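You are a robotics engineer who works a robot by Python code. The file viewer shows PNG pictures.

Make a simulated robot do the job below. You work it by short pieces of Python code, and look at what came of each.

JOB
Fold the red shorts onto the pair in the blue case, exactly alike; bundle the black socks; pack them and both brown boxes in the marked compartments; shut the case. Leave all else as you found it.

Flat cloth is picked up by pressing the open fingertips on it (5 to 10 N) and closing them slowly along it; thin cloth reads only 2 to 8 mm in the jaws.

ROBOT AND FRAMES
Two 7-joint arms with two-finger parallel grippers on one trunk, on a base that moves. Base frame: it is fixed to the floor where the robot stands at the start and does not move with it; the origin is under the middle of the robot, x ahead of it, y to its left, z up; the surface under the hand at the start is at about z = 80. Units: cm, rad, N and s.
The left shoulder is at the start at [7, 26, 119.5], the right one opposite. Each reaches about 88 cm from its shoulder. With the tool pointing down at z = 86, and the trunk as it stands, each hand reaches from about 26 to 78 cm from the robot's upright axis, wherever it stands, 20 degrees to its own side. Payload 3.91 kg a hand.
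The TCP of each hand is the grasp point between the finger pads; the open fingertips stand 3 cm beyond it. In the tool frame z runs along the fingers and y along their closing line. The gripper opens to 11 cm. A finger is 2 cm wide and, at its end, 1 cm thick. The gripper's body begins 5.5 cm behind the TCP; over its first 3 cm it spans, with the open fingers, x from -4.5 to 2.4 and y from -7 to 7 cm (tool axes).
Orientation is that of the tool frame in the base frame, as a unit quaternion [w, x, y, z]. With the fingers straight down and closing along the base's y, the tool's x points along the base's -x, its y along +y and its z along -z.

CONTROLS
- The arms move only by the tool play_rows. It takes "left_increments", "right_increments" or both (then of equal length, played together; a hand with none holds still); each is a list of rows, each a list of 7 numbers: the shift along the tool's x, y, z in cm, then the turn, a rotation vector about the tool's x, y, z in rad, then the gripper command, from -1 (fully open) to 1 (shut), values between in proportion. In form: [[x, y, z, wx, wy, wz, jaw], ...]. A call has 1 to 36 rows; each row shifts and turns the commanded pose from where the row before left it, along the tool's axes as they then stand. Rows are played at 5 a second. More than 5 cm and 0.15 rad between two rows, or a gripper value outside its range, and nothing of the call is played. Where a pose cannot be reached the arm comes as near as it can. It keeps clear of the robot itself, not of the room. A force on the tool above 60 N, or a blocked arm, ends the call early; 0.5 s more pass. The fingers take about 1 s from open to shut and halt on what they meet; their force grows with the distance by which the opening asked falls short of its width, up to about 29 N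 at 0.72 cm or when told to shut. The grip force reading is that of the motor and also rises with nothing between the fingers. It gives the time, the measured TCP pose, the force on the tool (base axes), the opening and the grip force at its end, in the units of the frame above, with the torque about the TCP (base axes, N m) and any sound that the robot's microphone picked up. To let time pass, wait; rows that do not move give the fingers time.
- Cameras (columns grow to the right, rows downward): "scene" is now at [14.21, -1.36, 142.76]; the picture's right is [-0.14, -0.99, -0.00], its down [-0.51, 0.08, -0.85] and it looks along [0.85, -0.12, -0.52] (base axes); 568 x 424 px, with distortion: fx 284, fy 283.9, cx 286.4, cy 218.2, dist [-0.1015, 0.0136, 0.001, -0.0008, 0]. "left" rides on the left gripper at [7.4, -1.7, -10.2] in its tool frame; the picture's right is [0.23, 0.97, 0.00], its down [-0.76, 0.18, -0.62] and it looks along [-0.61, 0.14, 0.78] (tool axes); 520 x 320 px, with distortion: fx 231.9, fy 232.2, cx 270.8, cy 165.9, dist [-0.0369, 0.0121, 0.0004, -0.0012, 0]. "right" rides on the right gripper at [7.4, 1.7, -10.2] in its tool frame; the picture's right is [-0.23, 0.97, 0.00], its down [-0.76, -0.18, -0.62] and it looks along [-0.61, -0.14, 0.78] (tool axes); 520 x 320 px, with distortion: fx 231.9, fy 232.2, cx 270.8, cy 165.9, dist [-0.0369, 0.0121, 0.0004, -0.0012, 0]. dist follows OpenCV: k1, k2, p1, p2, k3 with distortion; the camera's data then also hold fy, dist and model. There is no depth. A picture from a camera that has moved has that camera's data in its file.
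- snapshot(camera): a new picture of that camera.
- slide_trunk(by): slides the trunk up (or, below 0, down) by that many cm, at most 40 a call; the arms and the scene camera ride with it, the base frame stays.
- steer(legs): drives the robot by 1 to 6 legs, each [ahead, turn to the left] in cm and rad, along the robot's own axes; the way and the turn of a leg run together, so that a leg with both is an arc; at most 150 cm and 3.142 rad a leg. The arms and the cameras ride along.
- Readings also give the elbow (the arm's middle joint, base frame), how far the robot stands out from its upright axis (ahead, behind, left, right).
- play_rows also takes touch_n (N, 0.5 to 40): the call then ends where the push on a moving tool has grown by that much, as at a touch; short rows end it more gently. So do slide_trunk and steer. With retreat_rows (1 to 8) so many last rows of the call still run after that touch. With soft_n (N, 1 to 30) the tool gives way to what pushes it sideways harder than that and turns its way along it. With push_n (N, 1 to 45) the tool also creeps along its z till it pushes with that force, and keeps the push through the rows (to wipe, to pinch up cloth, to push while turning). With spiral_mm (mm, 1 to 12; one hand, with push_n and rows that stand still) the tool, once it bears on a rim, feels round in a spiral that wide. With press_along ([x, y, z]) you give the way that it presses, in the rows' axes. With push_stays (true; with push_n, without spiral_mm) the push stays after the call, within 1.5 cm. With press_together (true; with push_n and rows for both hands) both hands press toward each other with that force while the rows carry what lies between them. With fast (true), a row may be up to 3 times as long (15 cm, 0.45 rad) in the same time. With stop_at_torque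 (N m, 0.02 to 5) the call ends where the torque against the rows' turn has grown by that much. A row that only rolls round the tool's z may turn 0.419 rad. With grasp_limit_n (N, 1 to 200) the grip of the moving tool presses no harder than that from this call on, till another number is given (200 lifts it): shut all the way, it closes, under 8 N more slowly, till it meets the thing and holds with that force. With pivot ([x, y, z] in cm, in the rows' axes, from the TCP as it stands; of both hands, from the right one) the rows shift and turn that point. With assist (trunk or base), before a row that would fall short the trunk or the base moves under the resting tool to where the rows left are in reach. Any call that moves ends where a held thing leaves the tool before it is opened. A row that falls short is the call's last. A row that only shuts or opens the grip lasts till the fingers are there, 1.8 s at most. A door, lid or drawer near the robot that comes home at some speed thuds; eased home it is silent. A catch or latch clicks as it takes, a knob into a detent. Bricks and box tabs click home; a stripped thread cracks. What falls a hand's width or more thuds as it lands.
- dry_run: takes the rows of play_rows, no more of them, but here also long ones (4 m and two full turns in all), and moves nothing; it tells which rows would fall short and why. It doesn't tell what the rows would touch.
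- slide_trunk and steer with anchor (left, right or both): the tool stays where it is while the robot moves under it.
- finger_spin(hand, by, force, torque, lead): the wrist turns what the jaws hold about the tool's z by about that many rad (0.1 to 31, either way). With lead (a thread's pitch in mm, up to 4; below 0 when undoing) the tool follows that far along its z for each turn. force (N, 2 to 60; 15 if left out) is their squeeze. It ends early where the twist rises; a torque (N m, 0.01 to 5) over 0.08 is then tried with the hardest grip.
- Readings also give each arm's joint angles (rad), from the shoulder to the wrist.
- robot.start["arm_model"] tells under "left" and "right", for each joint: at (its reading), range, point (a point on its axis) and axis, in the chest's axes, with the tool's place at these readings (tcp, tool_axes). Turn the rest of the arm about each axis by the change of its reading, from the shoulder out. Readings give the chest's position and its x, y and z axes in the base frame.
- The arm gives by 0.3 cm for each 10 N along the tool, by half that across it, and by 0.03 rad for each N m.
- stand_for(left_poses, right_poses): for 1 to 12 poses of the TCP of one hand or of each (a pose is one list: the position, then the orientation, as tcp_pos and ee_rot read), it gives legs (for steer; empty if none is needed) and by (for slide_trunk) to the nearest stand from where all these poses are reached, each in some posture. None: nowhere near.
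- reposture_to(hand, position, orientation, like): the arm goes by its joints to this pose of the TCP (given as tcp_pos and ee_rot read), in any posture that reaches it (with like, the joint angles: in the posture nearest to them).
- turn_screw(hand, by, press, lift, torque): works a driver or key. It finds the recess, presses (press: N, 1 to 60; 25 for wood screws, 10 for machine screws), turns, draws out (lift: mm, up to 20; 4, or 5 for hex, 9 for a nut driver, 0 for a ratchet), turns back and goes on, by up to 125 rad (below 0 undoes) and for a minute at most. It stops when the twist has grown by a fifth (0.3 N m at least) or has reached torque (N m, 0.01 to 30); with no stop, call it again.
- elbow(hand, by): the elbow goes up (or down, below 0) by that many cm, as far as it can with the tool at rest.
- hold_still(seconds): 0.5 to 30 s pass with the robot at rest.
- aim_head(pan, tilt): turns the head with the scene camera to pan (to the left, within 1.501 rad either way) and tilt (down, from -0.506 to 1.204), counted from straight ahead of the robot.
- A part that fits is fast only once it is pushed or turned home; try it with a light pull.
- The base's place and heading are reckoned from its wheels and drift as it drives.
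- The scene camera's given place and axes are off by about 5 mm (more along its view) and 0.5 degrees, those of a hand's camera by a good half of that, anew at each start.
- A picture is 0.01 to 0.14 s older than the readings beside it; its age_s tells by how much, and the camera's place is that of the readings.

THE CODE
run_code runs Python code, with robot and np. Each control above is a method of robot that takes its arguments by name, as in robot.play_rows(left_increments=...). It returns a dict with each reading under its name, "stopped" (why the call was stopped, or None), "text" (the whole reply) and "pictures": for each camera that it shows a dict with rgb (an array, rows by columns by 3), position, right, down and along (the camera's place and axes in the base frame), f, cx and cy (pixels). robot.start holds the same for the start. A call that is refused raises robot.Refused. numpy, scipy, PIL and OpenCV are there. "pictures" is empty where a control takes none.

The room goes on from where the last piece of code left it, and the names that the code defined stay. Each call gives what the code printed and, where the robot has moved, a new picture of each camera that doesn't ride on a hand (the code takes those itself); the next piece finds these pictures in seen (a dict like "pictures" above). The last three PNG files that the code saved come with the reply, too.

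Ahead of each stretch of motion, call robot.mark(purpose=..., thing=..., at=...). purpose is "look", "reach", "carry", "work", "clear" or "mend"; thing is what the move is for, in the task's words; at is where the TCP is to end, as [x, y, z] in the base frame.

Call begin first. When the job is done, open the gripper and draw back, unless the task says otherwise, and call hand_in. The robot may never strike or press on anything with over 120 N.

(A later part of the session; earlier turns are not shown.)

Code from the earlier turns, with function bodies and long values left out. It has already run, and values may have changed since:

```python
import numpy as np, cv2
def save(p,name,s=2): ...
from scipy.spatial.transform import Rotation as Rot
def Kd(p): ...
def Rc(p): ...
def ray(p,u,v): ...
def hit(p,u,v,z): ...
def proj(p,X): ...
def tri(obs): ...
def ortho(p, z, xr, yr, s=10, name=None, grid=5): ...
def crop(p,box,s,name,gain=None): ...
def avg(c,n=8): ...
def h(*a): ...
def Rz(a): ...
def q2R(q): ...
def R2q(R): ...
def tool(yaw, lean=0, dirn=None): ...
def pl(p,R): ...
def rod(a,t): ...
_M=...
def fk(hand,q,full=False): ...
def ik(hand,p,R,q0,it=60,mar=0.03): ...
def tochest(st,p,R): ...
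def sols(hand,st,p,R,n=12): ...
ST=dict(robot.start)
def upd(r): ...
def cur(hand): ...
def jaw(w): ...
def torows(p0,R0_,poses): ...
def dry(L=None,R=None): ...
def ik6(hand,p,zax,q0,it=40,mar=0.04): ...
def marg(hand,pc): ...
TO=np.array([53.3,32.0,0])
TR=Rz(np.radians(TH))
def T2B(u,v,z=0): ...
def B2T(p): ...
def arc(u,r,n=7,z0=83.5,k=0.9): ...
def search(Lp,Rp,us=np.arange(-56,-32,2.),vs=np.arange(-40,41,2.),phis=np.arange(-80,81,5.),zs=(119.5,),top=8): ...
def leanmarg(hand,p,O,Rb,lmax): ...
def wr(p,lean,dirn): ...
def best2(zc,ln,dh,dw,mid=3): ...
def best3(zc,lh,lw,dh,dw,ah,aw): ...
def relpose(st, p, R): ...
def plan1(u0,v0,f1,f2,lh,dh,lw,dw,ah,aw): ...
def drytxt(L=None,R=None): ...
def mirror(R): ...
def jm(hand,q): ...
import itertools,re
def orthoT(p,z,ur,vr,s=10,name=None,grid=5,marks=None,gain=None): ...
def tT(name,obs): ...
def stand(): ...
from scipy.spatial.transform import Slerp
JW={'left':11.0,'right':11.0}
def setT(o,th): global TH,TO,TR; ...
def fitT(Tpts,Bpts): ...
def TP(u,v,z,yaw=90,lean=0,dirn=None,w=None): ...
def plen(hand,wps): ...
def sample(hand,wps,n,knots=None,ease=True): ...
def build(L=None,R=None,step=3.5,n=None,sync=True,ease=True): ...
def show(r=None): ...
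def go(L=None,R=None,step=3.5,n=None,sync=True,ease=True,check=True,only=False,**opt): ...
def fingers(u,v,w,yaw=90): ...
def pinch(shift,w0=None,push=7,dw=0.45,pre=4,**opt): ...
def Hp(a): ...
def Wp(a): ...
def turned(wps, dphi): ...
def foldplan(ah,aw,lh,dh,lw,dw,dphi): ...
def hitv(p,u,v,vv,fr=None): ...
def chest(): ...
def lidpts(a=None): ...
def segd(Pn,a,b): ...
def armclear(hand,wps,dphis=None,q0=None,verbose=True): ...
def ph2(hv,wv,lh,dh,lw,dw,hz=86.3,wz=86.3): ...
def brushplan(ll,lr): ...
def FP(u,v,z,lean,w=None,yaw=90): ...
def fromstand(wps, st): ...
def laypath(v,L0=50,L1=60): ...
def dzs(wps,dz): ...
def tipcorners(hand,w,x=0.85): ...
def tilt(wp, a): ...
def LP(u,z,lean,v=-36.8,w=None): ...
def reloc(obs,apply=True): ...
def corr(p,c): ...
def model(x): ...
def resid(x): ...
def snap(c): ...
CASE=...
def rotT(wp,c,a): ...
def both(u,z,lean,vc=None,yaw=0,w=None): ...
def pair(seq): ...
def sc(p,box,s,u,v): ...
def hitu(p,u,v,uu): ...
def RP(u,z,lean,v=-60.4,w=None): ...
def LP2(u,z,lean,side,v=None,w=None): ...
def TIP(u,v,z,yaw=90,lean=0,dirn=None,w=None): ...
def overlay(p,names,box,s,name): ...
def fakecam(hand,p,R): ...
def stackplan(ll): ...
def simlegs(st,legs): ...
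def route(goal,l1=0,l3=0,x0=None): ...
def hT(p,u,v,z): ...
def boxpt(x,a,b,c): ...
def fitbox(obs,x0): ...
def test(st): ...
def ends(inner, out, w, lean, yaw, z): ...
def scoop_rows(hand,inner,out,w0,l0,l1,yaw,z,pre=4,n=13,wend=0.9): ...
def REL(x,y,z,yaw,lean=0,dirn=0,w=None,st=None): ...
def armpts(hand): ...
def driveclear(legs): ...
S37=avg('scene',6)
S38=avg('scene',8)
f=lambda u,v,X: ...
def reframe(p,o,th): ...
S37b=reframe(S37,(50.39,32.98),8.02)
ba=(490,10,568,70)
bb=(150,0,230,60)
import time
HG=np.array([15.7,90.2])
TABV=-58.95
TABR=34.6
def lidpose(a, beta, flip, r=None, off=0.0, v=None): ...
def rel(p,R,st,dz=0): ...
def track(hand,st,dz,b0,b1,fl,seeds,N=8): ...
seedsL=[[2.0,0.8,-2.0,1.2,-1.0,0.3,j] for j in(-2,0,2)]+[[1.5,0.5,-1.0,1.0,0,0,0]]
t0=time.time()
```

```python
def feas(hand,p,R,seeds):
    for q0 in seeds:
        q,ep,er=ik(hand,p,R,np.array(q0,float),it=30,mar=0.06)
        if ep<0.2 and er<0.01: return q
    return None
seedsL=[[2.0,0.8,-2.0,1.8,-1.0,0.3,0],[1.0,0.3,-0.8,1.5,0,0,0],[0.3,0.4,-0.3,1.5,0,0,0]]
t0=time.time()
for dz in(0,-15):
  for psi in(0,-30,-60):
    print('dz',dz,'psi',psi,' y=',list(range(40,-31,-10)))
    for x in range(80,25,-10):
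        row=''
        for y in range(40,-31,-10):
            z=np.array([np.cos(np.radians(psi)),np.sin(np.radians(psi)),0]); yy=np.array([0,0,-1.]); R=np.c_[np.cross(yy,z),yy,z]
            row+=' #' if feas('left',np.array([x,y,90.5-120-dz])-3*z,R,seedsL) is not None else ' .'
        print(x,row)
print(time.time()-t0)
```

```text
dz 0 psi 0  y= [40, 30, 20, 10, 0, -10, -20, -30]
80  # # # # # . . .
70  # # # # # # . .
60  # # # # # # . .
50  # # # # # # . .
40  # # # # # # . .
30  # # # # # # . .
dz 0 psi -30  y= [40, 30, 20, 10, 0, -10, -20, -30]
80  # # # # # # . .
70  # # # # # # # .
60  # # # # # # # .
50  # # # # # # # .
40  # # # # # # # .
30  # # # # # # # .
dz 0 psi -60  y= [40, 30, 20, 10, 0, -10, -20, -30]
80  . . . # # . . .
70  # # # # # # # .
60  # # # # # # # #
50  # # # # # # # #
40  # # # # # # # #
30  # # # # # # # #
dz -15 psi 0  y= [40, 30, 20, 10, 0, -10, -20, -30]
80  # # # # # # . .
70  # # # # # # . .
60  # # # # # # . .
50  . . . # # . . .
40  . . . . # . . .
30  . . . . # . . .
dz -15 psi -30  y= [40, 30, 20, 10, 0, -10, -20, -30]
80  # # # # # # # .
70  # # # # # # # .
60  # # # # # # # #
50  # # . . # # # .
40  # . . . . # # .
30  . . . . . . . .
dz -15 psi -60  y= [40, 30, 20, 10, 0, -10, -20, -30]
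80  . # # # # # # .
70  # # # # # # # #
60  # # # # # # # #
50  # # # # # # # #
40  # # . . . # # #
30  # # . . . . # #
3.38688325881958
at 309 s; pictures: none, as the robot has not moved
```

```python
def LP_(a,beta,flip,w=None,**k):
    p,R=lidpose(a,beta,flip,**k); return (T2B(*p),TR@R,w)
def arcdry(hand,st,dz,bs,fl,angs=(105,90,75,60,45,30,15,0)):
    W=[LP_(105,bs[0],fl,r=41)]+[LP_(a,np.interp(a,[0,52,105],bs[::-1]),fl) for a in angs]
    W=[(p-np.array([0,0,dz]),R) for p,R,w in fromstand(W,st)]
    p0,R0=cur(hand); mid=((p0+W[0][0])/2+np.array([0,0,6]),Slerp([0,1],Rot.from_matrix([R0,W[0][1]]))(0.5).as_matrix())
    t=drytxt([mid]+W,None) if hand=='left' else drytxt(None,[mid]+W)
    return t
t0=time.time()
for st in [(-38,-22,-55),(-38,-12,-60),(-45,-25,-45),(-40,-5,-50)]:
    for dz in(0,-10):
        for bs in((55,55,55),(55,45,20)):
            for fl in(1,-1):
                t=arcdry('left',st,dz,bs,fl); print(st,dz,bs,fl,t[28:150])
print(time.time()-t0)
```

```text
(-38, -22, -55) 0 (55, 55, 55) 1 row 1, 2, 3, 4, 5, 6, 7, 8, 9, 10 (row 1: joint 3, 7 at its end (1 is at the shoulder); short by 8.8 cm and 0.262 rad; no 
(-38, -22, -55) 0 (55, 55, 55) -1 row 7, 8, 9, 10 (row 7: the arm would meet the robot's body; short by 2.4 cm and 0.07 rad; no clear posture reaches the la
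(-38, -22, -55) 0 (55, 45, 20) 1 row 1, 2, 3, 4, 5, 6, 7, 8, 9, 10 (row 1: joint 3, 7 at its end (1 is at the shoulder); short by 8.8 cm and 0.262 rad; no 
(-38, -22, -55) 0 (55, 45, 20) -1 row 8, 9, 10 (row 8: the arm would meet the robot's body; short by 9.7 cm and 0.279 rad; no clear posture reaches the last
(-38, -22, -55) -10 (55, 55, 55) 1 row 1, 2, 3, 4, 5, 6, 7, 8, 9, 10 (row 1: joint 3, 7 at its end (1 is at the shoulder); short by 10.7 cm and 0.279 rad; no
(-38, -22, -55) -10 (55, 55, 55) -1 row 8, 9, 10 (row 8: the arm would meet the robot's body; short by 4.4 cm and 0.122 rad; no clear posture reaches the last
(-38, -22, -55) -10 (55, 45, 20) 1 row 1, 2, 3, 4, 5, 6, 7, 8, 9, 10 (row 1: joint 3, 7 at its end (1 is at the shoulder); short by 10.7 cm and 0.279 rad; no
(-38, -22, -55) -10 (55, 45, 20) -1 row 8, 9, 10 (row 8: the arm would meet the robot's body; short by 5.3 cm and 0.157 rad; no clear posture reaches the last
(-38, -12, -60) 0 (55, 55, 55) 1 row 1, 2, 3, 4, 5, 6, 7, 8, 9, 10 (row 1: joint 3, 7 at its end (1 is at the shoulder); short by 9.5 cm and 0.262 rad; the
(-38, -12, -60) 0 (55, 55, 55) -1 row 8, 9, 10 (row 8: the arm would meet the robot's body; short by 8.3 cm and 0.244 rad; the last pose is in reach with th
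(-38, -12, -60) 0 (55, 45, 20) 1 row 1, 2, 3, 4, 5, 6, 7, 8, 9, 10 (row 1: joint 3, 7 at its end (1 is at the shoulder); short by 9.5 cm and 0.262 rad; no 
(-38, -12, -60) 0 (55, 45, 20) -1 row 8, 9, 10 (row 8: the arm would meet the robot's body; short by 8.3 cm and 0.244 rad; no clear posture reaches the last
(-38, -12, -60) -10 (55, 55, 55) 1 row 1, 2, 3, 4, 5, 6, 7, 8, 9, 10 (row 1: joint 3, 7 at its end (1 is at the shoulder); short by 11.7 cm and 0.279 rad; th
(-38, -12, -60) -10 (55, 55, 55) -1 row 8, 9, 10 (row 8: the arm would meet the robot's body; short by 4.4 cm and 0.122 rad; the last pose is in reach with th
(-38, -12, -60) -10 (55, 45, 20) 1 row 1, 2, 3, 4, 5, 6, 7, 8, 9, 10 (row 1: joint 3, 7 at its end (1 is at the shoulder); short by 11.7 cm and 0.279 rad; no
(-38, -12, -60) -10 (55, 45, 20) -1 row 8, 9, 10 (row 8: the arm would meet the robot's body; short by 6.0 cm and 0.175 rad; no clear posture reaches the last
(-45, -25, -45) 0 (55, 55, 55) 1 row 1, 2, 3, 4, 5, 6, 7, 8, 9, 10 (row 1: joint 3, 7 at its end (1 is at the shoulder); short by 11.1 cm and 0.349 rad; an
(-45, -25, -45) 0 (55, 55, 55) -1 row 8, 9, 10 (row 8: the arm would meet the robot's body; short by 7.7 cm and 0.227 rad; another posture of the arm reache
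(-45, -25, -45) 0 (55, 45, 20) 1 row 1, 2, 3, 4, 5, 6, 7, 8, 9, 10 (row 1: joint 3, 7 at its end (1 is at the shoulder); short by 11.1 cm and 0.349 rad; no
(-45, -25, -45) 0 (55, 45, 20) -1 row 8, 9, 10 (row 8: the arm would meet the robot's body; short by 7.3 cm and 0.209 rad; no clear posture reaches the last
(-45, -25, -45) -10 (55, 55, 55) 1 row 1, 2, 3, 4, 5, 6, 7, 8, 9, 10 (row 1: joint 3, 7 at its end (1 is at the shoulder); short by 13.1 cm and 0.349 rad; th
(-45, -25, -45) -10 (55, 55, 55) -1 row 8, 9, 10 (row 8: the arm would meet the robot's body; short by 2.7 cm and 0.07 rad; the last pose is in reach with the
(-45, -25, -45) -10 (55, 45, 20) 1 row 1, 2, 3, 4, 5, 6, 7, 8, 9, 10 (row 1: joint 3, 7 at its end (1 is at the shoulder); short by 13.1 cm and 0.349 rad; no
(-45, -25, -45) -10 (55, 45, 20) -1 row 8, 9, 10 (row 8: the arm would meet the robot's body; short by 3.3 cm and 0.105 rad; no clear posture reaches the last
(-40, -5, -50) 0 (55, 55, 55) 1 row 1, 2, 3, 4, 5, 6, 7, 8, 9, 10 (row 1: joint 3, 7 at its end (1 is at the shoulder); short by 9.6 cm and 0.262 rad; the
(-40, -5, -50) 0 (55, 55, 55) -1 row 8, 9, 10 (row 8: the arm would meet the robot's body; short by 3.4 cm and 0.087 rad; the last pose is in reach with th
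(-40, -5, -50) 0 (55, 45, 20) 1 row 1, 2, 3, 4, 5, 6, 7, 8, 9, 10 (row 1: joint 3, 7 at its end (1 is at the shoulder); short by 9.6 cm and 0.262 rad; no 
(-40, -5, -50) 0 (55, 45, 20) -1 row 8, 9, 10 (row 8: the arm would meet the robot's body; short by 8.5 cm and 0.244 rad; no clear posture reaches the last
(-40, -5, -50) -10 (55, 55, 55) 1 row 1, 2, 3, 4, 5, 6, 7, 8, 9, 10 (row 1: joint 3, 7 at its end (1 is at the shoulder); short by 11.5 cm and 0.279 rad; an
(-40, -5, -50) -10 (55, 55, 55) -1 row 2, 3, 8, 9, 10 (row 2: the arm is stretched; short by 6.7 cm and 0.244 rad; another posture of the arm reaches the las
(-40, -5, -50) -10 (55, 45, 20) 1 row 1, 2, 3, 4, 5, 6, 7, 8, 9, 10 (row 1: joint 3, 7 at its end (1 is at the shoulder); short by 11.5 cm and 0.279 rad; no
(-40, -5, -50) -10 (55, 45, 20) -1 row 2, 3, 7, 8, 9, 10 (row 2: the arm is stretched; short by 6.7 cm and 0.244 rad; no clear posture reaches the last pose 
8.888423919677734
at 309 s; pictures: scene
```

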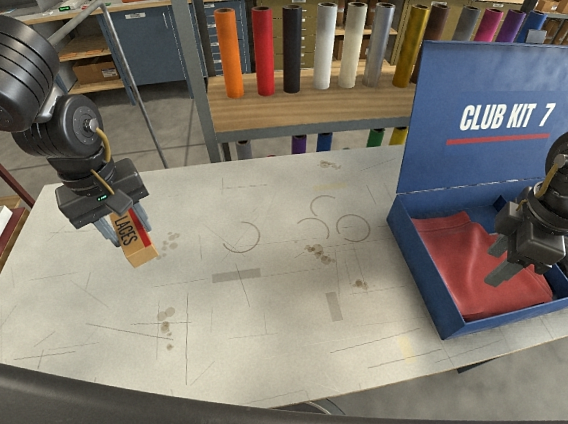

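```python
def summ(t):
    if 'short' not in t: return 'OK'
    m=re.search(r'short: row ([\d, ]+) \(row \d+: (.*?); short by ([\d.]+)',t); return '%s|%s|%s'%(m.group(1).replace(' ',''),m.group(2)[:26],m.group(3))
t0=time.time()
for ph in(-90,-75,-62):
  for u in(-52,-45,-38):
    for v in(-14,-6,2):
      out=[]
      for dz in(0,-14):
        out.append(summ(arcdry('left',(u,v,ph),dz,(60,60,60),-1)))
      print((u,v,ph),out)
print(time.time()-t0)
```

```text
(-52, -14, -90) ['1,2,3,4,5,6,7,8,9,10|joint 1, 5 at its end (1 i|10.9', '1,2,3,4,5,6,7,8,9,10|joint 1, 5 at its end (1 i|14.7']
(-52, -6, -90) ['1,2,7,8,9,10|joint 1, 5 at its end (1 i|3.3', '1,2,3,8,9,10|joint 1, 5 at its end (1 i|9.2']
(-52, 2, -90) ['2,4,8,9,10|joint 3, 4 at its end (1 i|1.2', '2,3,4,9,10|joint 3, 5 at its end (1 i|29.2']
(-45, -14, -90) ['1,2,3,4,5,6,7,8,9,10|joint 1, 5 at its end (1 i|7.9', '1,2,3,4,5,6,7,8,9,10|joint 1, 5 at its end (1 i|11.7']
(-45, -6, -90) ['7,8,9,10|joint 3, 4 at its end (1 i|5.5', '1,2,8,9,10|joint 1, 5 at its end (1 i|5.3']
(-45, 2, -90) ['8,9,10|joint 3, 5 at its end (1 i|5.8', '2,3,9,10|joint 3 at its end (1 is a|11.1']
(-38, -14, -90) ['1,2,3,4,5,6,7,8,9,10|joint 1, 5 at its end (1 i|4.3', '1,2,3,4,5,6,7,8,9,10|joint 1, 5 at its end (1 i|8.3']
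(-38, -6, -90) ['7,8,9,10|joint 3, 4 at its end (1 i|8.7', '2,9,10|joint 1, 5 at its end (1 i|22.7']
(-38, 2, -90) ['8,9,10|joint 3, 5 at its end (1 i|4.8', '9,10|joint 3, 5 at its end (1 i|3.6']
(-52, -14, -75) ['7,8,9,10|joint 3, 4 at its end (1 i|3.0', '2,3,8,9,10|joint 3, 5 at its end (1 i|16.3']
(-52, -6, -75) ['8,9,10|joint 3, 5 at its end (1 i|3.2', '2,3,9,10|joint 3 at its end (1 is a|20.1']
(-52, 2, -75) ['2,3,9,10|the arm is stretched|4.7', '2,3,4,10|joint 3 at its end (1 is a|25.5']
(-45, -14, -75) ['7,8,9,10|joint 3, 4 at its end (1 i|7.1', '8,9,10|joint 1, 3, 4 at its end (|4.6']
(-45, -6, -75) ['8,9,10|joint 3, 5 at its end (1 i|2.9', '9,10|the arm would meet the rob|5.7']
(-45, 2, -75) ['9,10|joint 3, 5 at its end (1 i|6.0', '2,3,9,10|joint 3 at its end (1 is a|6.1']
(-38, -14, -75) ['6,7,8,9,10|joint 3, 4 at its end (1 i|1.2', '8,9,10|the arm would meet the rob|1.2']
(-38, -6, -75) ['8,9,10|the arm would meet the rob|5.7', '9,10|the arm would meet the rob|9.3']
(-38, 2, -75) ['9,10|the arm would meet the rob|9.0', '9,10|the arm would meet the rob|5.9']
(-52, -14, -62) ['8,9,10|joint 3, 5 at its end (1 i|2.9', '2,3,9,10|the arm is stretched|6.2']
(-52, -6, -62) ['2,3,9,10|the arm is stretched|3.7', '2,3,9,10|the arm is stretched|12.7']
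(-52, 2, -62) ['2,3|the arm is stretched|11.9', '2,3,4,10|joint 3 at its end (1 is a|24.9']
(-45, -14, -62) ['8,9,10|the arm would meet the rob|5.6', '9,10|the arm would meet the rob|8.2']
(-45, -6, -62) ['8,9,10|the arm would meet the rob|0.6', '2,9,10|the arm is stretched|4.3']
(-45, 2, -62) ['2,3,9,10|the arm is stretched|3.3', '2,3,10|the arm is stretched|12.4']
(-38, -14, -62) ['8,9,10|the arm would meet the rob|8.7', '8,9,10|the arm would meet the rob|1.8']
(-38, -6, -62) ['8,9,10|the arm would meet the rob|4.7', '8,9,10|the arm would meet the rob|0.9']
(-38, 2, -62) ['9,10|the arm would meet the rob|8.8', '2,3,8,9,10|the arm is stretched|5.1']
11.33239221572876
at 309 s; pictures: scene
```

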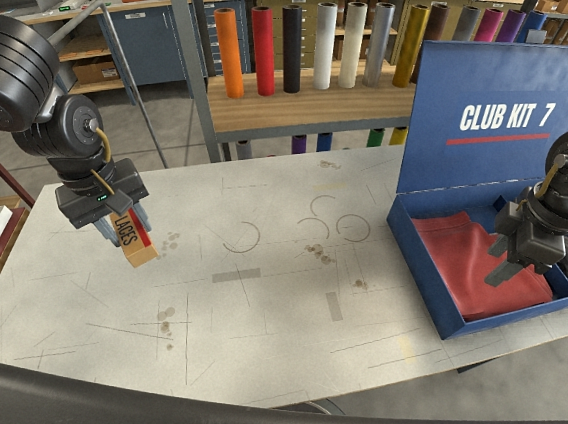

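```python
def arcdry2(hand,st,dz,pts,fl,pre=None):
    W=[LP_(a,b,fl) for a,b in pts]
    if pre: W=pre+W
    W=[(p-np.array([0,0,dz]),R) for p,R,w in fromstand(W,st)]
    p0,R0=cur(hand); mid=((p0+W[0][0])/2+np.array([0,0,6]),Slerp([0,1],Rot.from_matrix([R0,W[0][1]]))(0.5).as_matrix())
    return summ(drytxt([mid]+W,None))
A=(105,90,75,60,45,30,15,0)
print('rows 2..9 =',A)
for S1_ in [(-45,-43,-32),(-42,-36,-38),(-40,-30,-45)]:
    for d in(0,14,22,30):
        st=(S1_[0]-d*np.cos(np.radians(S1_[2])),S1_[1]-d*np.sin(np.radians(S1_[2])),S1_[2])
        print(S1_,d,[arcdry2('left',st,dz,[(a,b) for a in A],-1) for dz,b in((0,55),(0,40),(-10,55))])
```

```text
rows 2..9 = (105, 90, 75, 60, 45, 30, 15, 0)
(-45, -43, -32) 0 ['5,6,7,8,9|joint 4 at its end (1 is a|2.2', '6,7,8,9|joint 4 at its end (1 is a|9.2', '6,7,8,9|joint 4 at its end (1 is a|6.7']
(-45, -43, -32) 14 ['2,7,8,9|the arm is stretched|3.5', '2,7,8,9|joint 3 at its end (1 is a|12.5', '2,7,8,9|the arm is stretched|8.4']
(-45, -43, -32) 22 ['2,3,8|the arm is stretched|14.6', '2,3,8,9|joint 3 at its end (1 is a|25.4', '2,3,8,9|joint 3 at its end (1 is a|25.1']
(-45, -43, -32) 30 ['2,3,4,8,9|joint 3 at its end (1 is a|29.7', '1,2,3,4,8,9|joint 3 at its end (1 is a|3.7', '1,2,3,4,9|joint 3 at its end (1 is a|4.2']
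(-42, -36, -38) 0 ['5,6,7,8,9|joint 4 at its end (1 is a|2.1', '6,7,8,9|joint 4 at its end (1 is a|6.6', '6,7,8,9|joint 1, 4 at its end (1 i|4.8']
(-42, -36, -38) 14 ['7,8,9|the arm would meet the rob|3.6', '2,7,8,9|joint 3 at its end (1 is a|4.6', '2,8,9|the arm is stretched|4.1']
(-42, -36, -38) 22 ['2,3,8,9|the arm is stretched|11.4', '2,3,8,9|joint 3 at its end (1 is a|21.5', '2,3,8,9|the arm is stretched|15.2']
(-42, -36, -38) 30 ['2,3|the arm is stretched|21.1', '1,2,3,4,8,9|joint 3 at its end (1 is a|1.8', '1,2,3,4|joint 3 at its end (1 is a|1.2']
(-40, -30, -45) 0 ['5,6,7,8,9|joint 4 at its end (1 is a|0.8', '7,8,9|the arm would meet the rob|9.8', '6,7,8,9|joint 1, 4 at its end (1 i|1.5']
(-40, -30, -45) 14 ['7,8,9|the arm would meet the rob|3.3', '2,7,8,9|joint 3 at its end (1 is a|2.0', '2,7,8,9|the arm is stretched|0.5']
(-40, -30, -45) 22 ['2,8,9|the arm is stretched|8.4', '2,3,8,9|joint 3 at its end (1 is a|18.1', '2,3,8,9|the arm is stretched|12.7']
(-40, -30, -45) 30 ['2,3|the arm is stretched|19.1', '2,3,4,8,9|joint 3 at its end (1 is a|29.3', '2,3,4|joint 3 at its end (1 is a|26.9']
at 309 s; pictures: scene
```

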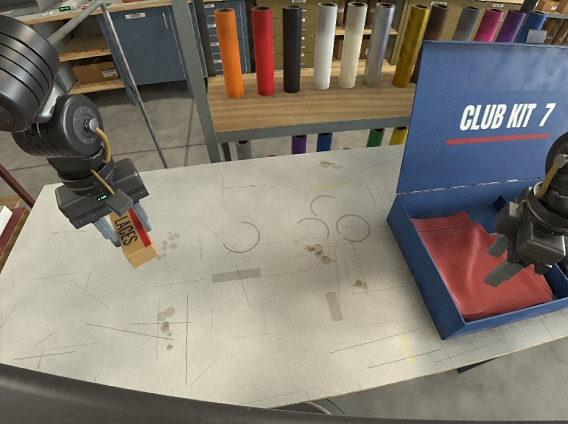

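```python
def back(S,d): return (S[0]-d*np.cos(np.radians(S[2])),S[1]-d*np.sin(np.radians(S[2])),S[2])
AU=(105,95,85,78,72,66,60,54); AL=(78,72,66,55,45,35,25,15,7,0)
print('upper rows 2..',AU,'lower rows 2..',AL)
for S1_ in [(-44,-38,-36),(-42,-33,-42),(-44,-30,-45),(-42,-26,-50)]:
    box=summ(drytxt([w[:2] for w in fromstand([TIP(5,-55,100,6),TIP(8.6,-71.8,92,0),TIP(8.6,-71.8,82,0)],S1_)],None))
    print(S1_,'box',box,'upper',[arcdry2('left',S1_,0,[(a,b) for a in AU],-1) for b in(55,45)])
    for d in(24,29,34):
        print('    ',d,[arcdry2('left',back(S1_,d),dz,[(a,b) for a in AL],-1) for dz,b in((0,55),(0,45),(-8,55))])
```

```text
upper rows 2.. (105, 95, 85, 78, 72, 66, 60, 54) lower rows 2.. (78, 72, 66, 55, 45, 35, 25, 15, 7, 0)
(-44, -38, -36) box OK upper ['8,9|joint 4 at its end (1 is a|1.4', '9|joint 4 at its end (1 is a|2.5']
     24 ['OK', '9,10,11|the arm would meet the rob|5.5', '9,10,11|joint 5 at its end (1 is a|2.1']
     29 ['OK', '9,10,11|joint 2, 5 at its end (1 i|0.4', 'OK']
     34 ['2,10,11|the arm is stretched|3.1', '2|joint 3 at its end (1 is a|5.5', '2,11|the arm is stretched|6.8']
(-42, -33, -42) box OK upper ['8,9|joint 4 at its end (1 is a|0.7', '9|joint 1, 4 at its end (1 i|0.8']
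     24 ['9,10,11|joint 2, 5 at its end (1 i|4.1', '9,10,11|the arm would meet the rob|5.8', '9,10,11|the arm would meet the rob|2.1']
     29 ['OK', '9,10,11|joint 2, 5 at its end (1 i|0.5', 'OK']
     34 ['2,11|the arm is stretched|1.2', '2|joint 3 at its end (1 is a|4.3', '2|the arm is stretched|5.1']
(-44, -30, -45) box OK upper ['9|joint 4 at its end (1 is a|1.7', 'OK']
     24 ['OK', '9,10,11|joint 2, 5 at its end (1 i|3.1', '10,11|the arm would meet the rob|4.4']
     29 ['OK', '11|joint 2, 5 at its end (1 i|4.5', '2|joint 3 at its end (1 is a|0.5']
     34 ['2|joint 3 at its end (1 is a|4.5', '2,3|joint 3 at its end (1 is a|7.6', '2,3|joint 3 at its end (1 is a|8.0']
(-42, -26, -50) box OK upper ['OK', 'OK']
     24 ['10,11|joint 2, 5 at its end (1 i|5.1', '9,10,11|joint 2, 5 at its end (1 i|3.3', '10,11|the arm would meet the rob|4.2']
     29 ['OK', 'OK', 'OK']
     34 ['2|joint 3 at its end (1 is a|3.1', '2,3|joint 3 at its end (1 is a|6.9', '2,3|joint 3 at its end (1 is a|6.8']
at 309 s; pictures: scene
```

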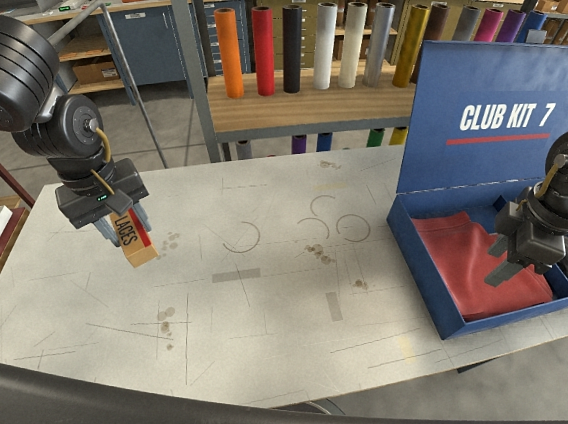

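```python
goal=np.array([-44,-31,-45.])
legs=route(goal,-3,5,x0=[-1.45,32]); dc=driveclear(legs); print({k:v[:2] for k,v in dc.items()})
assert min(v[0] for v in dc.values())>12
robot.mark(purpose='carry',thing='brown box (LACES)',at=[float(x) for x in TIP(8.6,-71.8,82,0)[0]])
r=upd(robot.steer(legs=legs)); show(r)
S41=avg('scene',8); overlay(S41,list(CASE),(0,0,568,424),2,'s.png')
```

```text
[[-3.0, -1.457], [32.76, 0.0], [5.0, 0.9253]] max u -39.4 left foot 63.5 right foot 54.1
{'left': (16.8, 53), 'right': (31.8, 0)}
left T [  3.7  -36.2  103.95] zax [ 0.  0. -1.] w 4.35 grip 17.2 F [-0.1, -0.1, -0.3]
right T [-39.21 -78.83 104.02] zax [ 0.  0. -1.] w 4.95 grip 0.2 F [-0.2, -0.3, -0.3]
t 316.9 stopped None stand [-44.31 -31.84 -43.75] chest z 120.05 {}
at 317 s; pictures: scene, s.png
```

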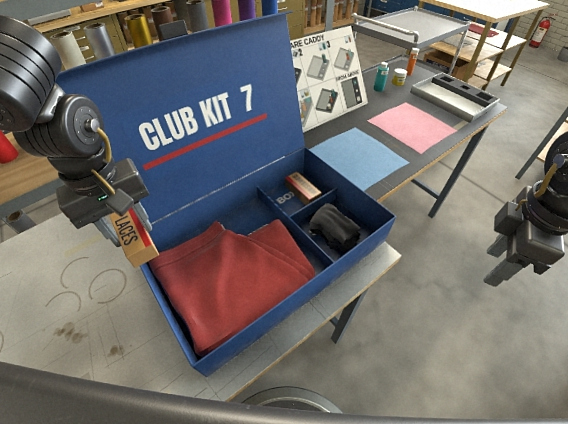

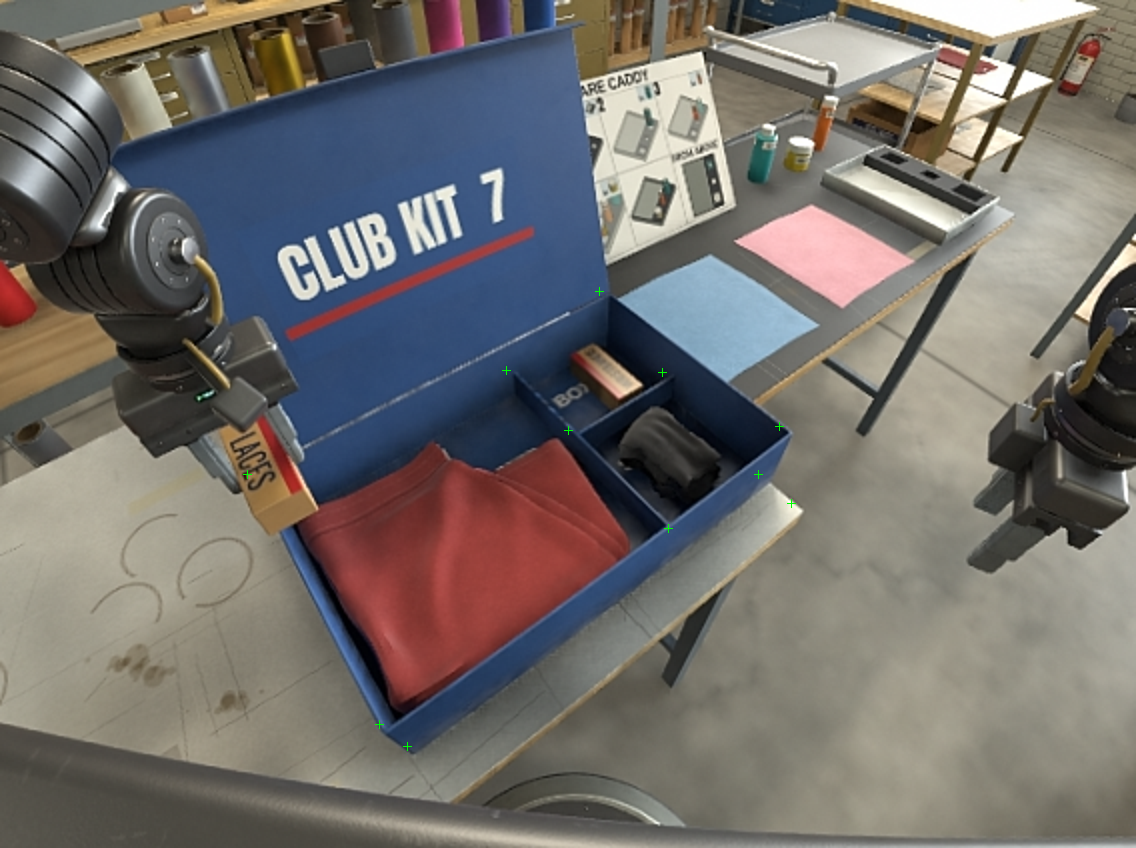

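```python
f=lambda u,v,n:(S41,u/2-.25,v/2-.25,CASE[n])
reloc([f(609,296,'BRt'),f(792,432,'FRt'),f(770,481,'FRb'),f(803,511,'tFR'),f(513,372,'dB'),f(577,434,'d2L'),f(673,377,'d2R'),f(386,732,'FLt'),f(415,754,'FLb')])
print(stand())
overlay(S41,list(CASE),(160,130,420,390),4,'ov.png')
Lw=[TIP(4.5,-50,100,0,0,0,0),TIP(7,-66,96,0,0,0,0),TIP(8.5,-71.5,91,0,0,0,0),TIP(8.6,-71.8,87.3,0,0,0,0)]
print(armclear('left',Lw+[TIP(8.6,-71.8,82,0)],verbose=False))
go(L=Lw+[TIP(8.6,-71.8,82,0,0,0,0)],step=3,only=True)
```

```text
reloc [50.99 32.6   7.8 ] was [51.59 33.16] 8.46 res [ 0.05 -0.78 -0.55  0.59 -0.63 -0.   -0.45 -0.2   1.2   0.75  0.32  0.47
 -0.25 -0.06  0.47  0.33 -0.23 -0.5 ]
[-43.27 -31.88 -43.09]
[19.33 16.09 10.12  6.71 14.4 ]
16 rows: every row is in reach
at 317 s; pictures: scene, ov.png
```

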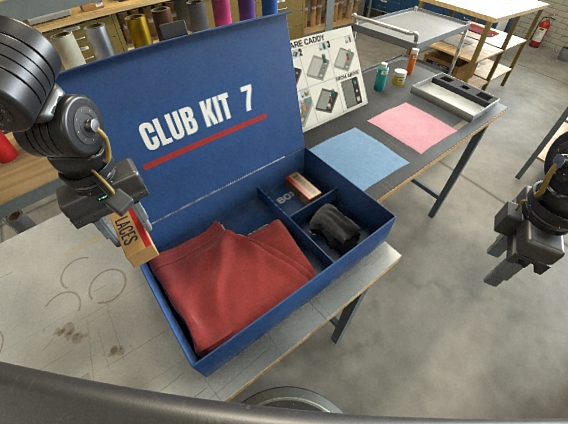

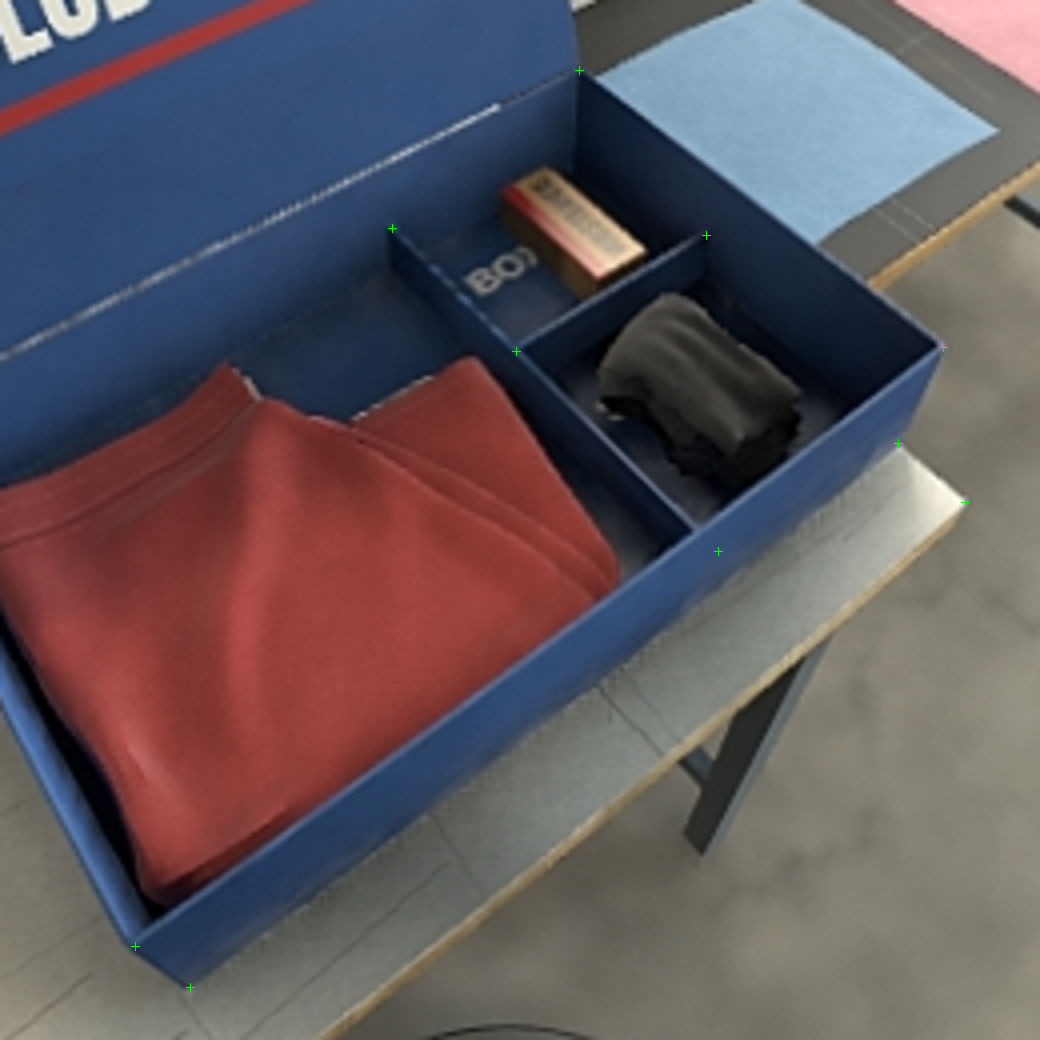

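```python
r=go(L=Lw,step=3)
L42=avg('left',3); overlay(L42,list(CASE),(0,0,520,320),2,'l.png')
```

```text
>> ["left joints allow a turn about the tool's z of: [0.349, -6.283]"]
left T [  8.63 -71.75  90.32] zax [-0. -0. -1.] w 4.35 grip 16.5 F [0.1, 0.2, -0.3]
right T [-37.59 -78.77 104.04] zax [ 0. -0. -1.] w 4.95 grip 0.0 F [-0.2, 0.0, -0.1]
t 320.5 stopped None stand [-43.27 -31.88 -43.09] chest z 120.14 {}
at 320 s; pictures: scene, l.png
```

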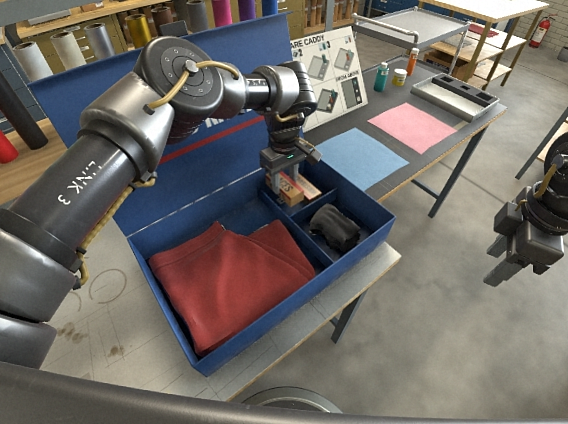

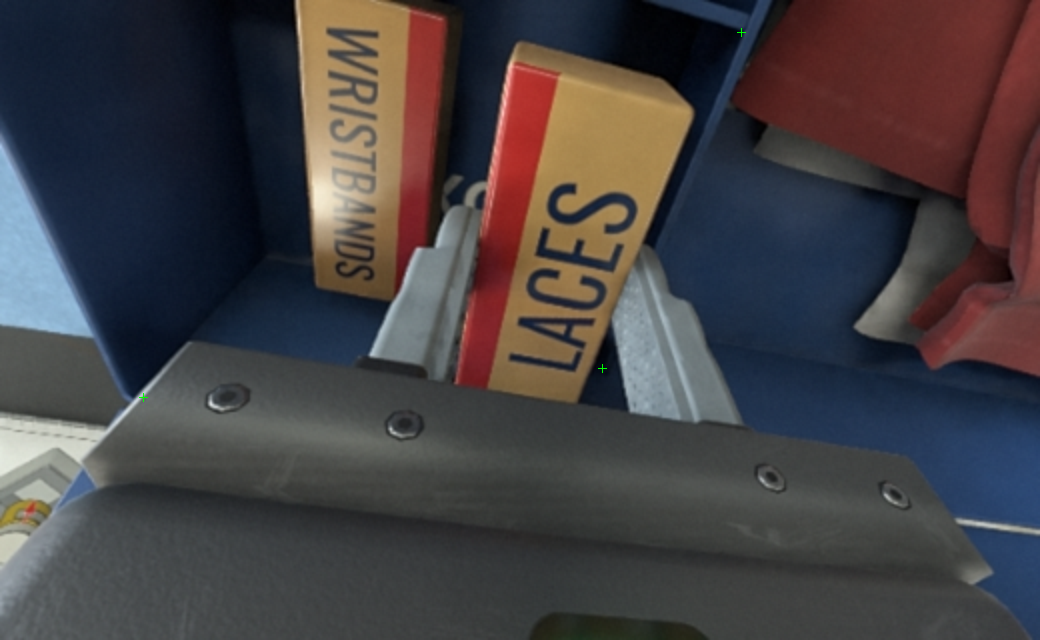

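```python
a=hT(L42,447,15,83.7); b=hT(L42,425,246,83.7); c_=hT(L42,316,287,83.7); d1=hT(L42,742,28,84.8); d2=hT(L42,657,246,84.8)
print(a,b,c_,d1,d2)
vc=((a[1]+b[1])/2+(d1[1]+d2[1])/2)/2; uc=np.clip(8.7+(d1[0]-1.42),8.3,9.1); print(uc,vc)
assert abs(vc+71.8)<0.8
r=go(L=[TIP(uc,vc,85.5,0,0,0,0),TIP(uc,vc,81.7,0,0,0,0)],n=9,touch_n=3,ease=False)
L43=avg('left',2); save(L43,'l.png')
```

```text
[  3.16 -76.2   83.7 ] [ 11.31 -76.29  83.7 ] [ 14.39 -80.84  83.7 ] [  1.41 -67.63  84.8 ] [  8.67 -67.45  84.8 ]
8.694391232793873 -71.8918088152646
>> ["left joints allow a turn about the tool's z of: [0.349, -6.283]", "stopped in row 9 (left hand): the force on the tool changed by as much as was asked; the commanded pose now lies on the row's line, as far along as the tool got"]
left T [  8.66 -71.87  85.33] zax [-0. -0. -1.] w 4.35 grip 16.5 F [0.1, -0.1, -0.5]
right T [-37.59 -78.78 104.02] zax [ 0.  0. -1.] w 4.95 grip 0.0 F [-0.2, 0.0, -0.3]
t 323.4 stopped stopped in row 9 (left hand): the force on the tool changed by as much as was asked; the commanded pose now lies on the row's line, as far along as the tool got stand [-43.27 -31.88 -43.09] chest z 120.13 {}
at 323 s; pictures: scene, l.png
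```

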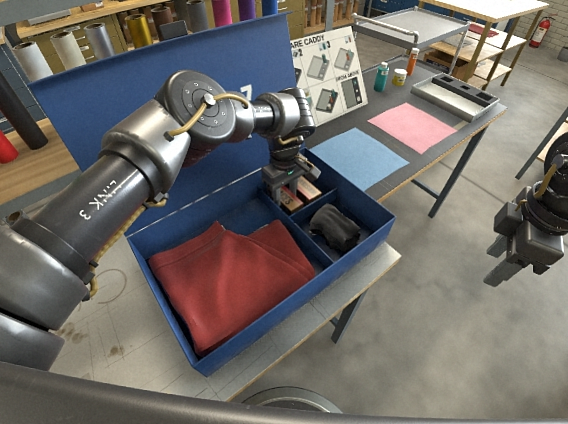

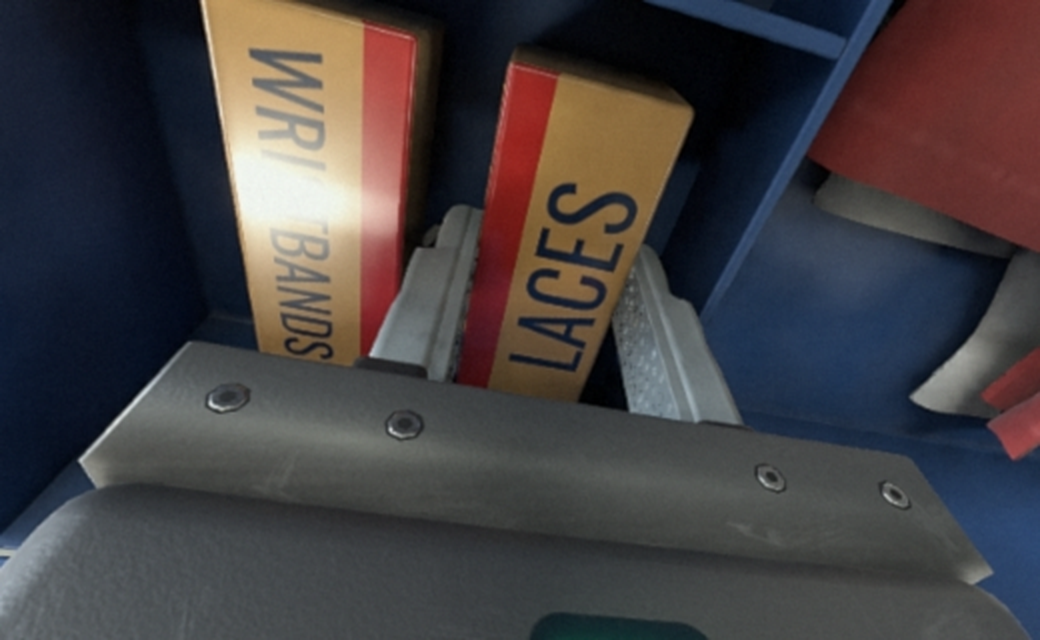

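```python
S37b=reframe(S37,(50.39,32.98),8.02); S38b=reframe(S38,(51.59,33.16),8.46)
crop(S41,(140,5,200,50),16,'c1.png')
def LPb(a,b,w,back=0,**k):
    p,R=lidpose(a,b,-1,**k); return (T2B(*(p-back*R[:,2])),TR@R,w)
Lw=[TIP(8.6,-71.9,87,0,0,0,5.4),TIP(7.3,-70.5,96,6,0,0,5.4),TIP(5,-62,113,45,20,-90,5.2),TIP(11,-55,127,80,46,-95,5),LPb(105,55,5,back=8)]
print(armclear('left',Lw+[LPb(105,55,5)],verbose=True))
go(L=Lw+[LPb(105,55,5),LPb(90,55,5),LPb(78,55,5),LPb(68,55,5)],step=4,only=True)
```

```text
0.0 elbow [  0.65 -48.88 123.46] wrist [  8.6 -71.9 109. ] dist [21.32 17.73 11.63  8.28 15.97]
0.0 elbow [  1.82 -46.5  130.29] wrist [  7.3 -70.5 118. ] dist [21.71 19.04 15.22 12.28 19.93]
0.0 elbow [ 10.92 -28.74 138.16] wrist [  5.   -54.48 133.67] dist [19.89 19.89 20.49 17.   22.74]
0.0 elbow [ 13.72 -12.71 135.66] wrist [ 12.38 -39.24 142.28] dist [25.72 23.62 22.28 16.15 22.34]
0.0 elbow [ 14.79 -12.04 132.78] wrist [ 29.11 -34.38 140.24] dist [24.56 20.72 19.48 13.21 20.49]
0.0 elbow [ 15.89 -15.83 130.53] wrist [ 27.92 -40.93 135.81] dist [20.04 15.16 14.92  8.66 15.94]
[19.89 15.16 11.63  8.28 15.94]
35 rows: every row is in reach
at 323 s; pictures: scene, c1.png
```

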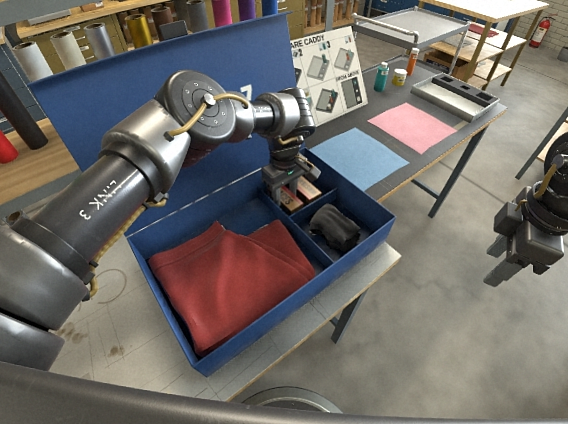

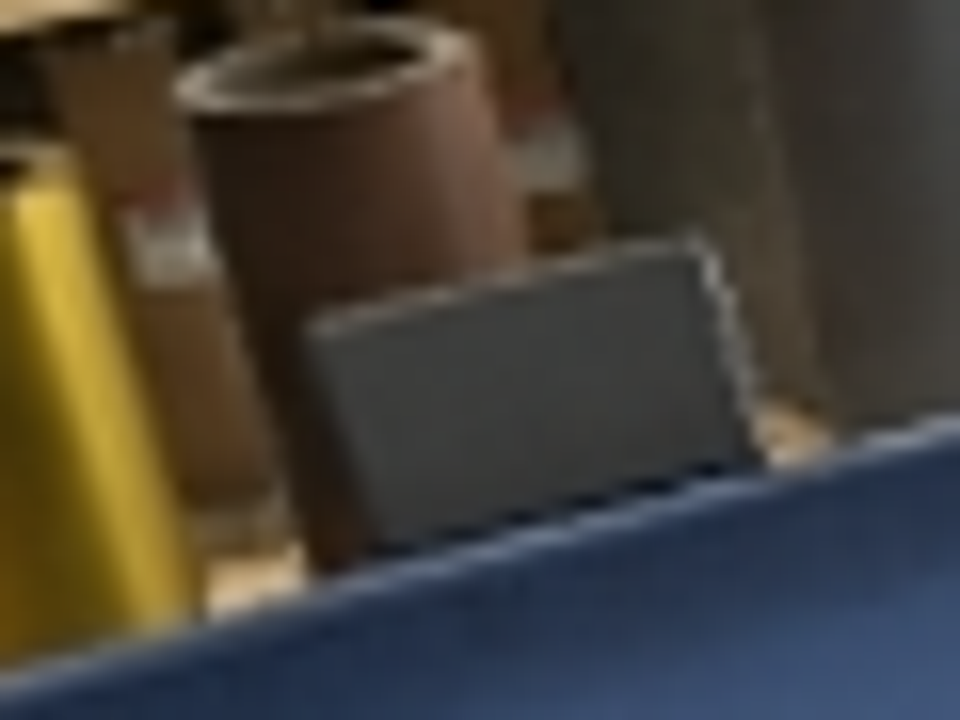

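```python
bc=(140,5,200,50)
tT('tab top left',[sc(S38b,ba,12,470,232),sc(S37b,bb,12,282,320),sc(S41,bc,16,310,328)])
tT('tab top right',[sc(S38b,ba,12,694,255),sc(S37b,bb,12,598,258),sc(S41,bc,16,700,238)])
robot.mark(purpose='clear',thing='brown box (LACES)',at=[float(x) for x in Lw[1][0]])
r=upd(robot.play_rows(left_increments=[[0,0,0,0,0,0,float(jaw(5.4))]])); JW['left']=5.4
r=go(L=Lw[:2],step=2.6)
L44=avg('left',2); save(L44,'l1.png')
robot.mark(purpose='reach',thing='lid of the blue case',at=[float(x) for x in LPb(105,55,5)[0]])
r=go(L=Lw[2:],step=3.8)
L45=avg('left',4); save(L45,'l.png'); S45=avg('scene',6); save(S45,'s.png')
```

```text
tab top left [ 25.56 -56.65 124.87] [0.13, 0.5, 0.35]
tab top right [ 25.25 -61.38 124.89] [0.29, 0.3, 0.46]
>> ["left joints allow a turn about the tool's z of: [0.524, -5.934]"]
left T [  7.42 -70.57  98.96] zax [ 0.  0. -1.] w 5.45 grip 0.1 F [0.0, 0.1, -0.1]
right T [-37.58 -78.79 104.02] zax [ 0.  0. -1.] w 4.95 grip 0.1 F [-0.2, -0.3, -0.1]
t 325.7 stopped None stand [-43.28 -31.88 -43.09] chest z 120.13 {}
>> ["left joints allow a turn about the tool's z of: [1.92, -4.538]"]
left T [ 26.4  -49.9  129.71] zax [-0.15 -0.82 -0.55] w 5.15 grip 0.2 F [0.0, -0.3, 0.0]
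right T [-37.56 -78.77 104.03] zax [ 0. -0. -1.] w 4.95 grip 0.0 F [-0.2, -0.2, -0.2]
t 329.7 stopped None stand [-43.28 -31.88 -43.09] chest z 120.13 {}
at 330 s; pictures: scene, l1.png, l.png, s.png
```

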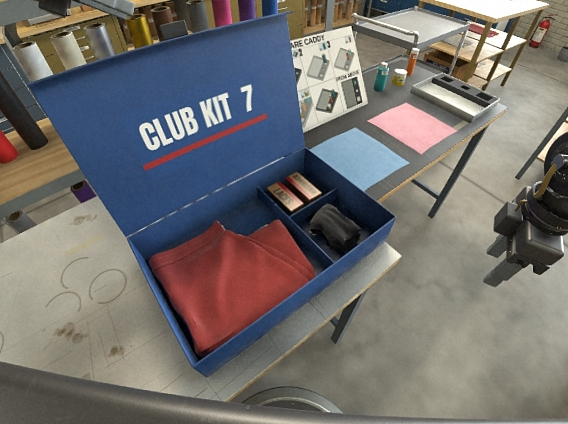

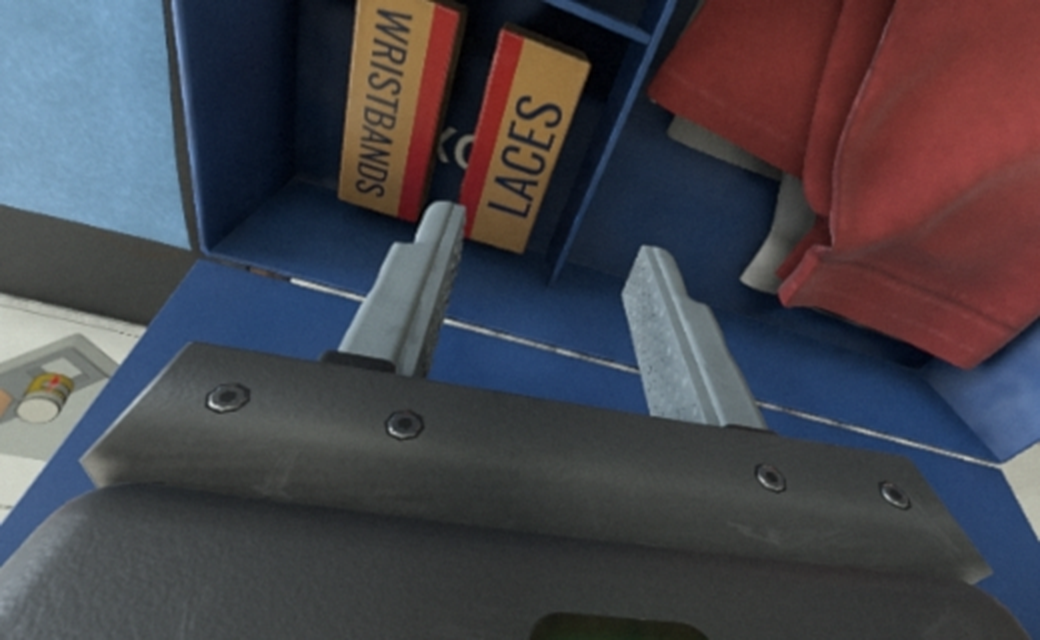

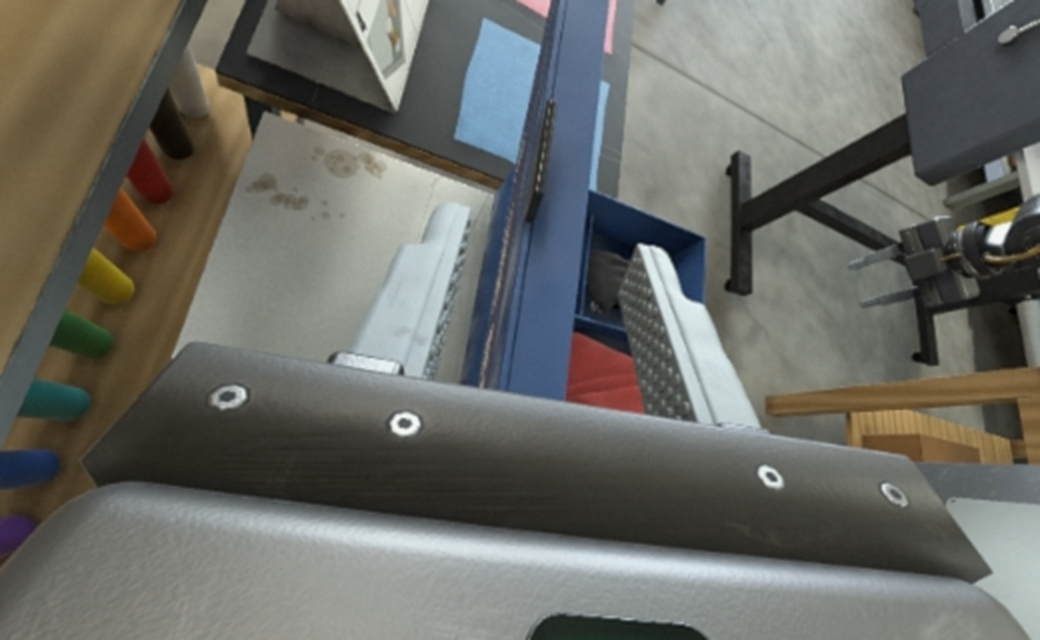

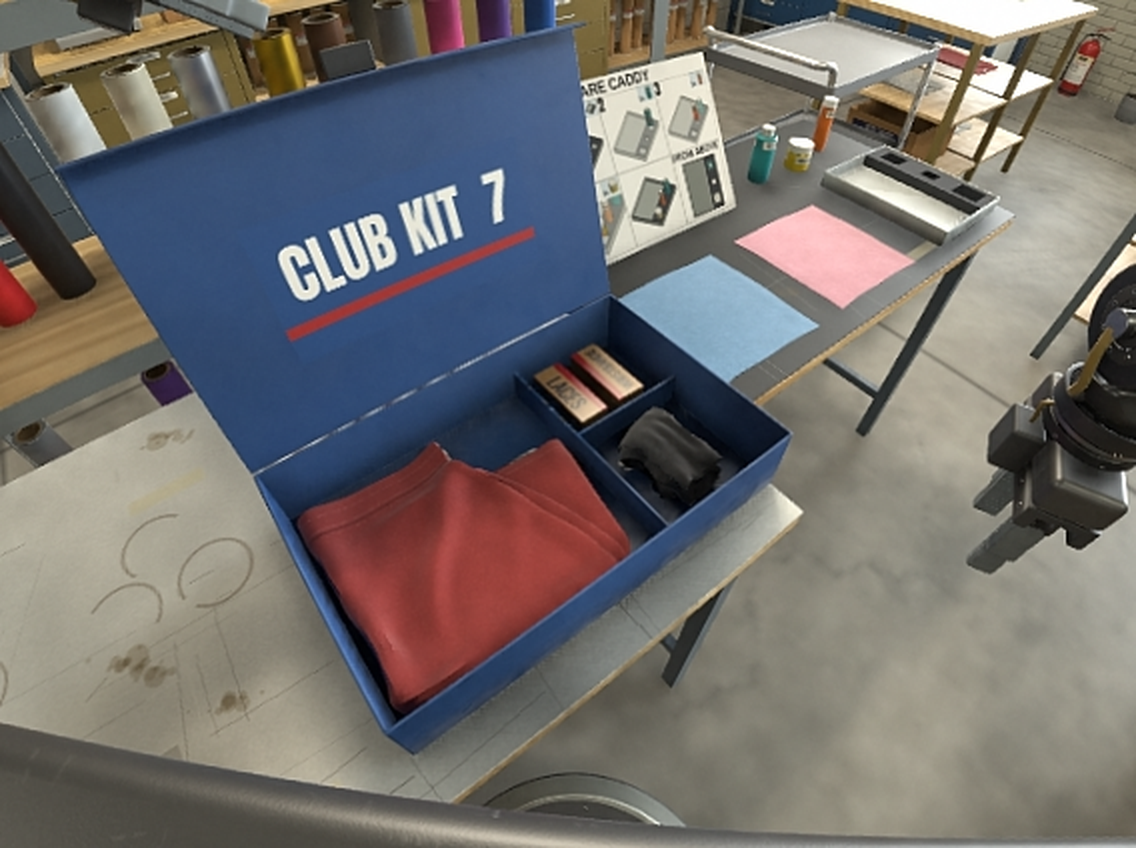

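```python
crop(L45,(230,30,320,130),9,'c1.png'); crop(L44,(85,110,145,160),14,'c2.png'); crop(S45,(110,215,160,255),18,'c3.png')
```

```text
at 330 s; pictures: c1.png, c2.png, c3.png
```

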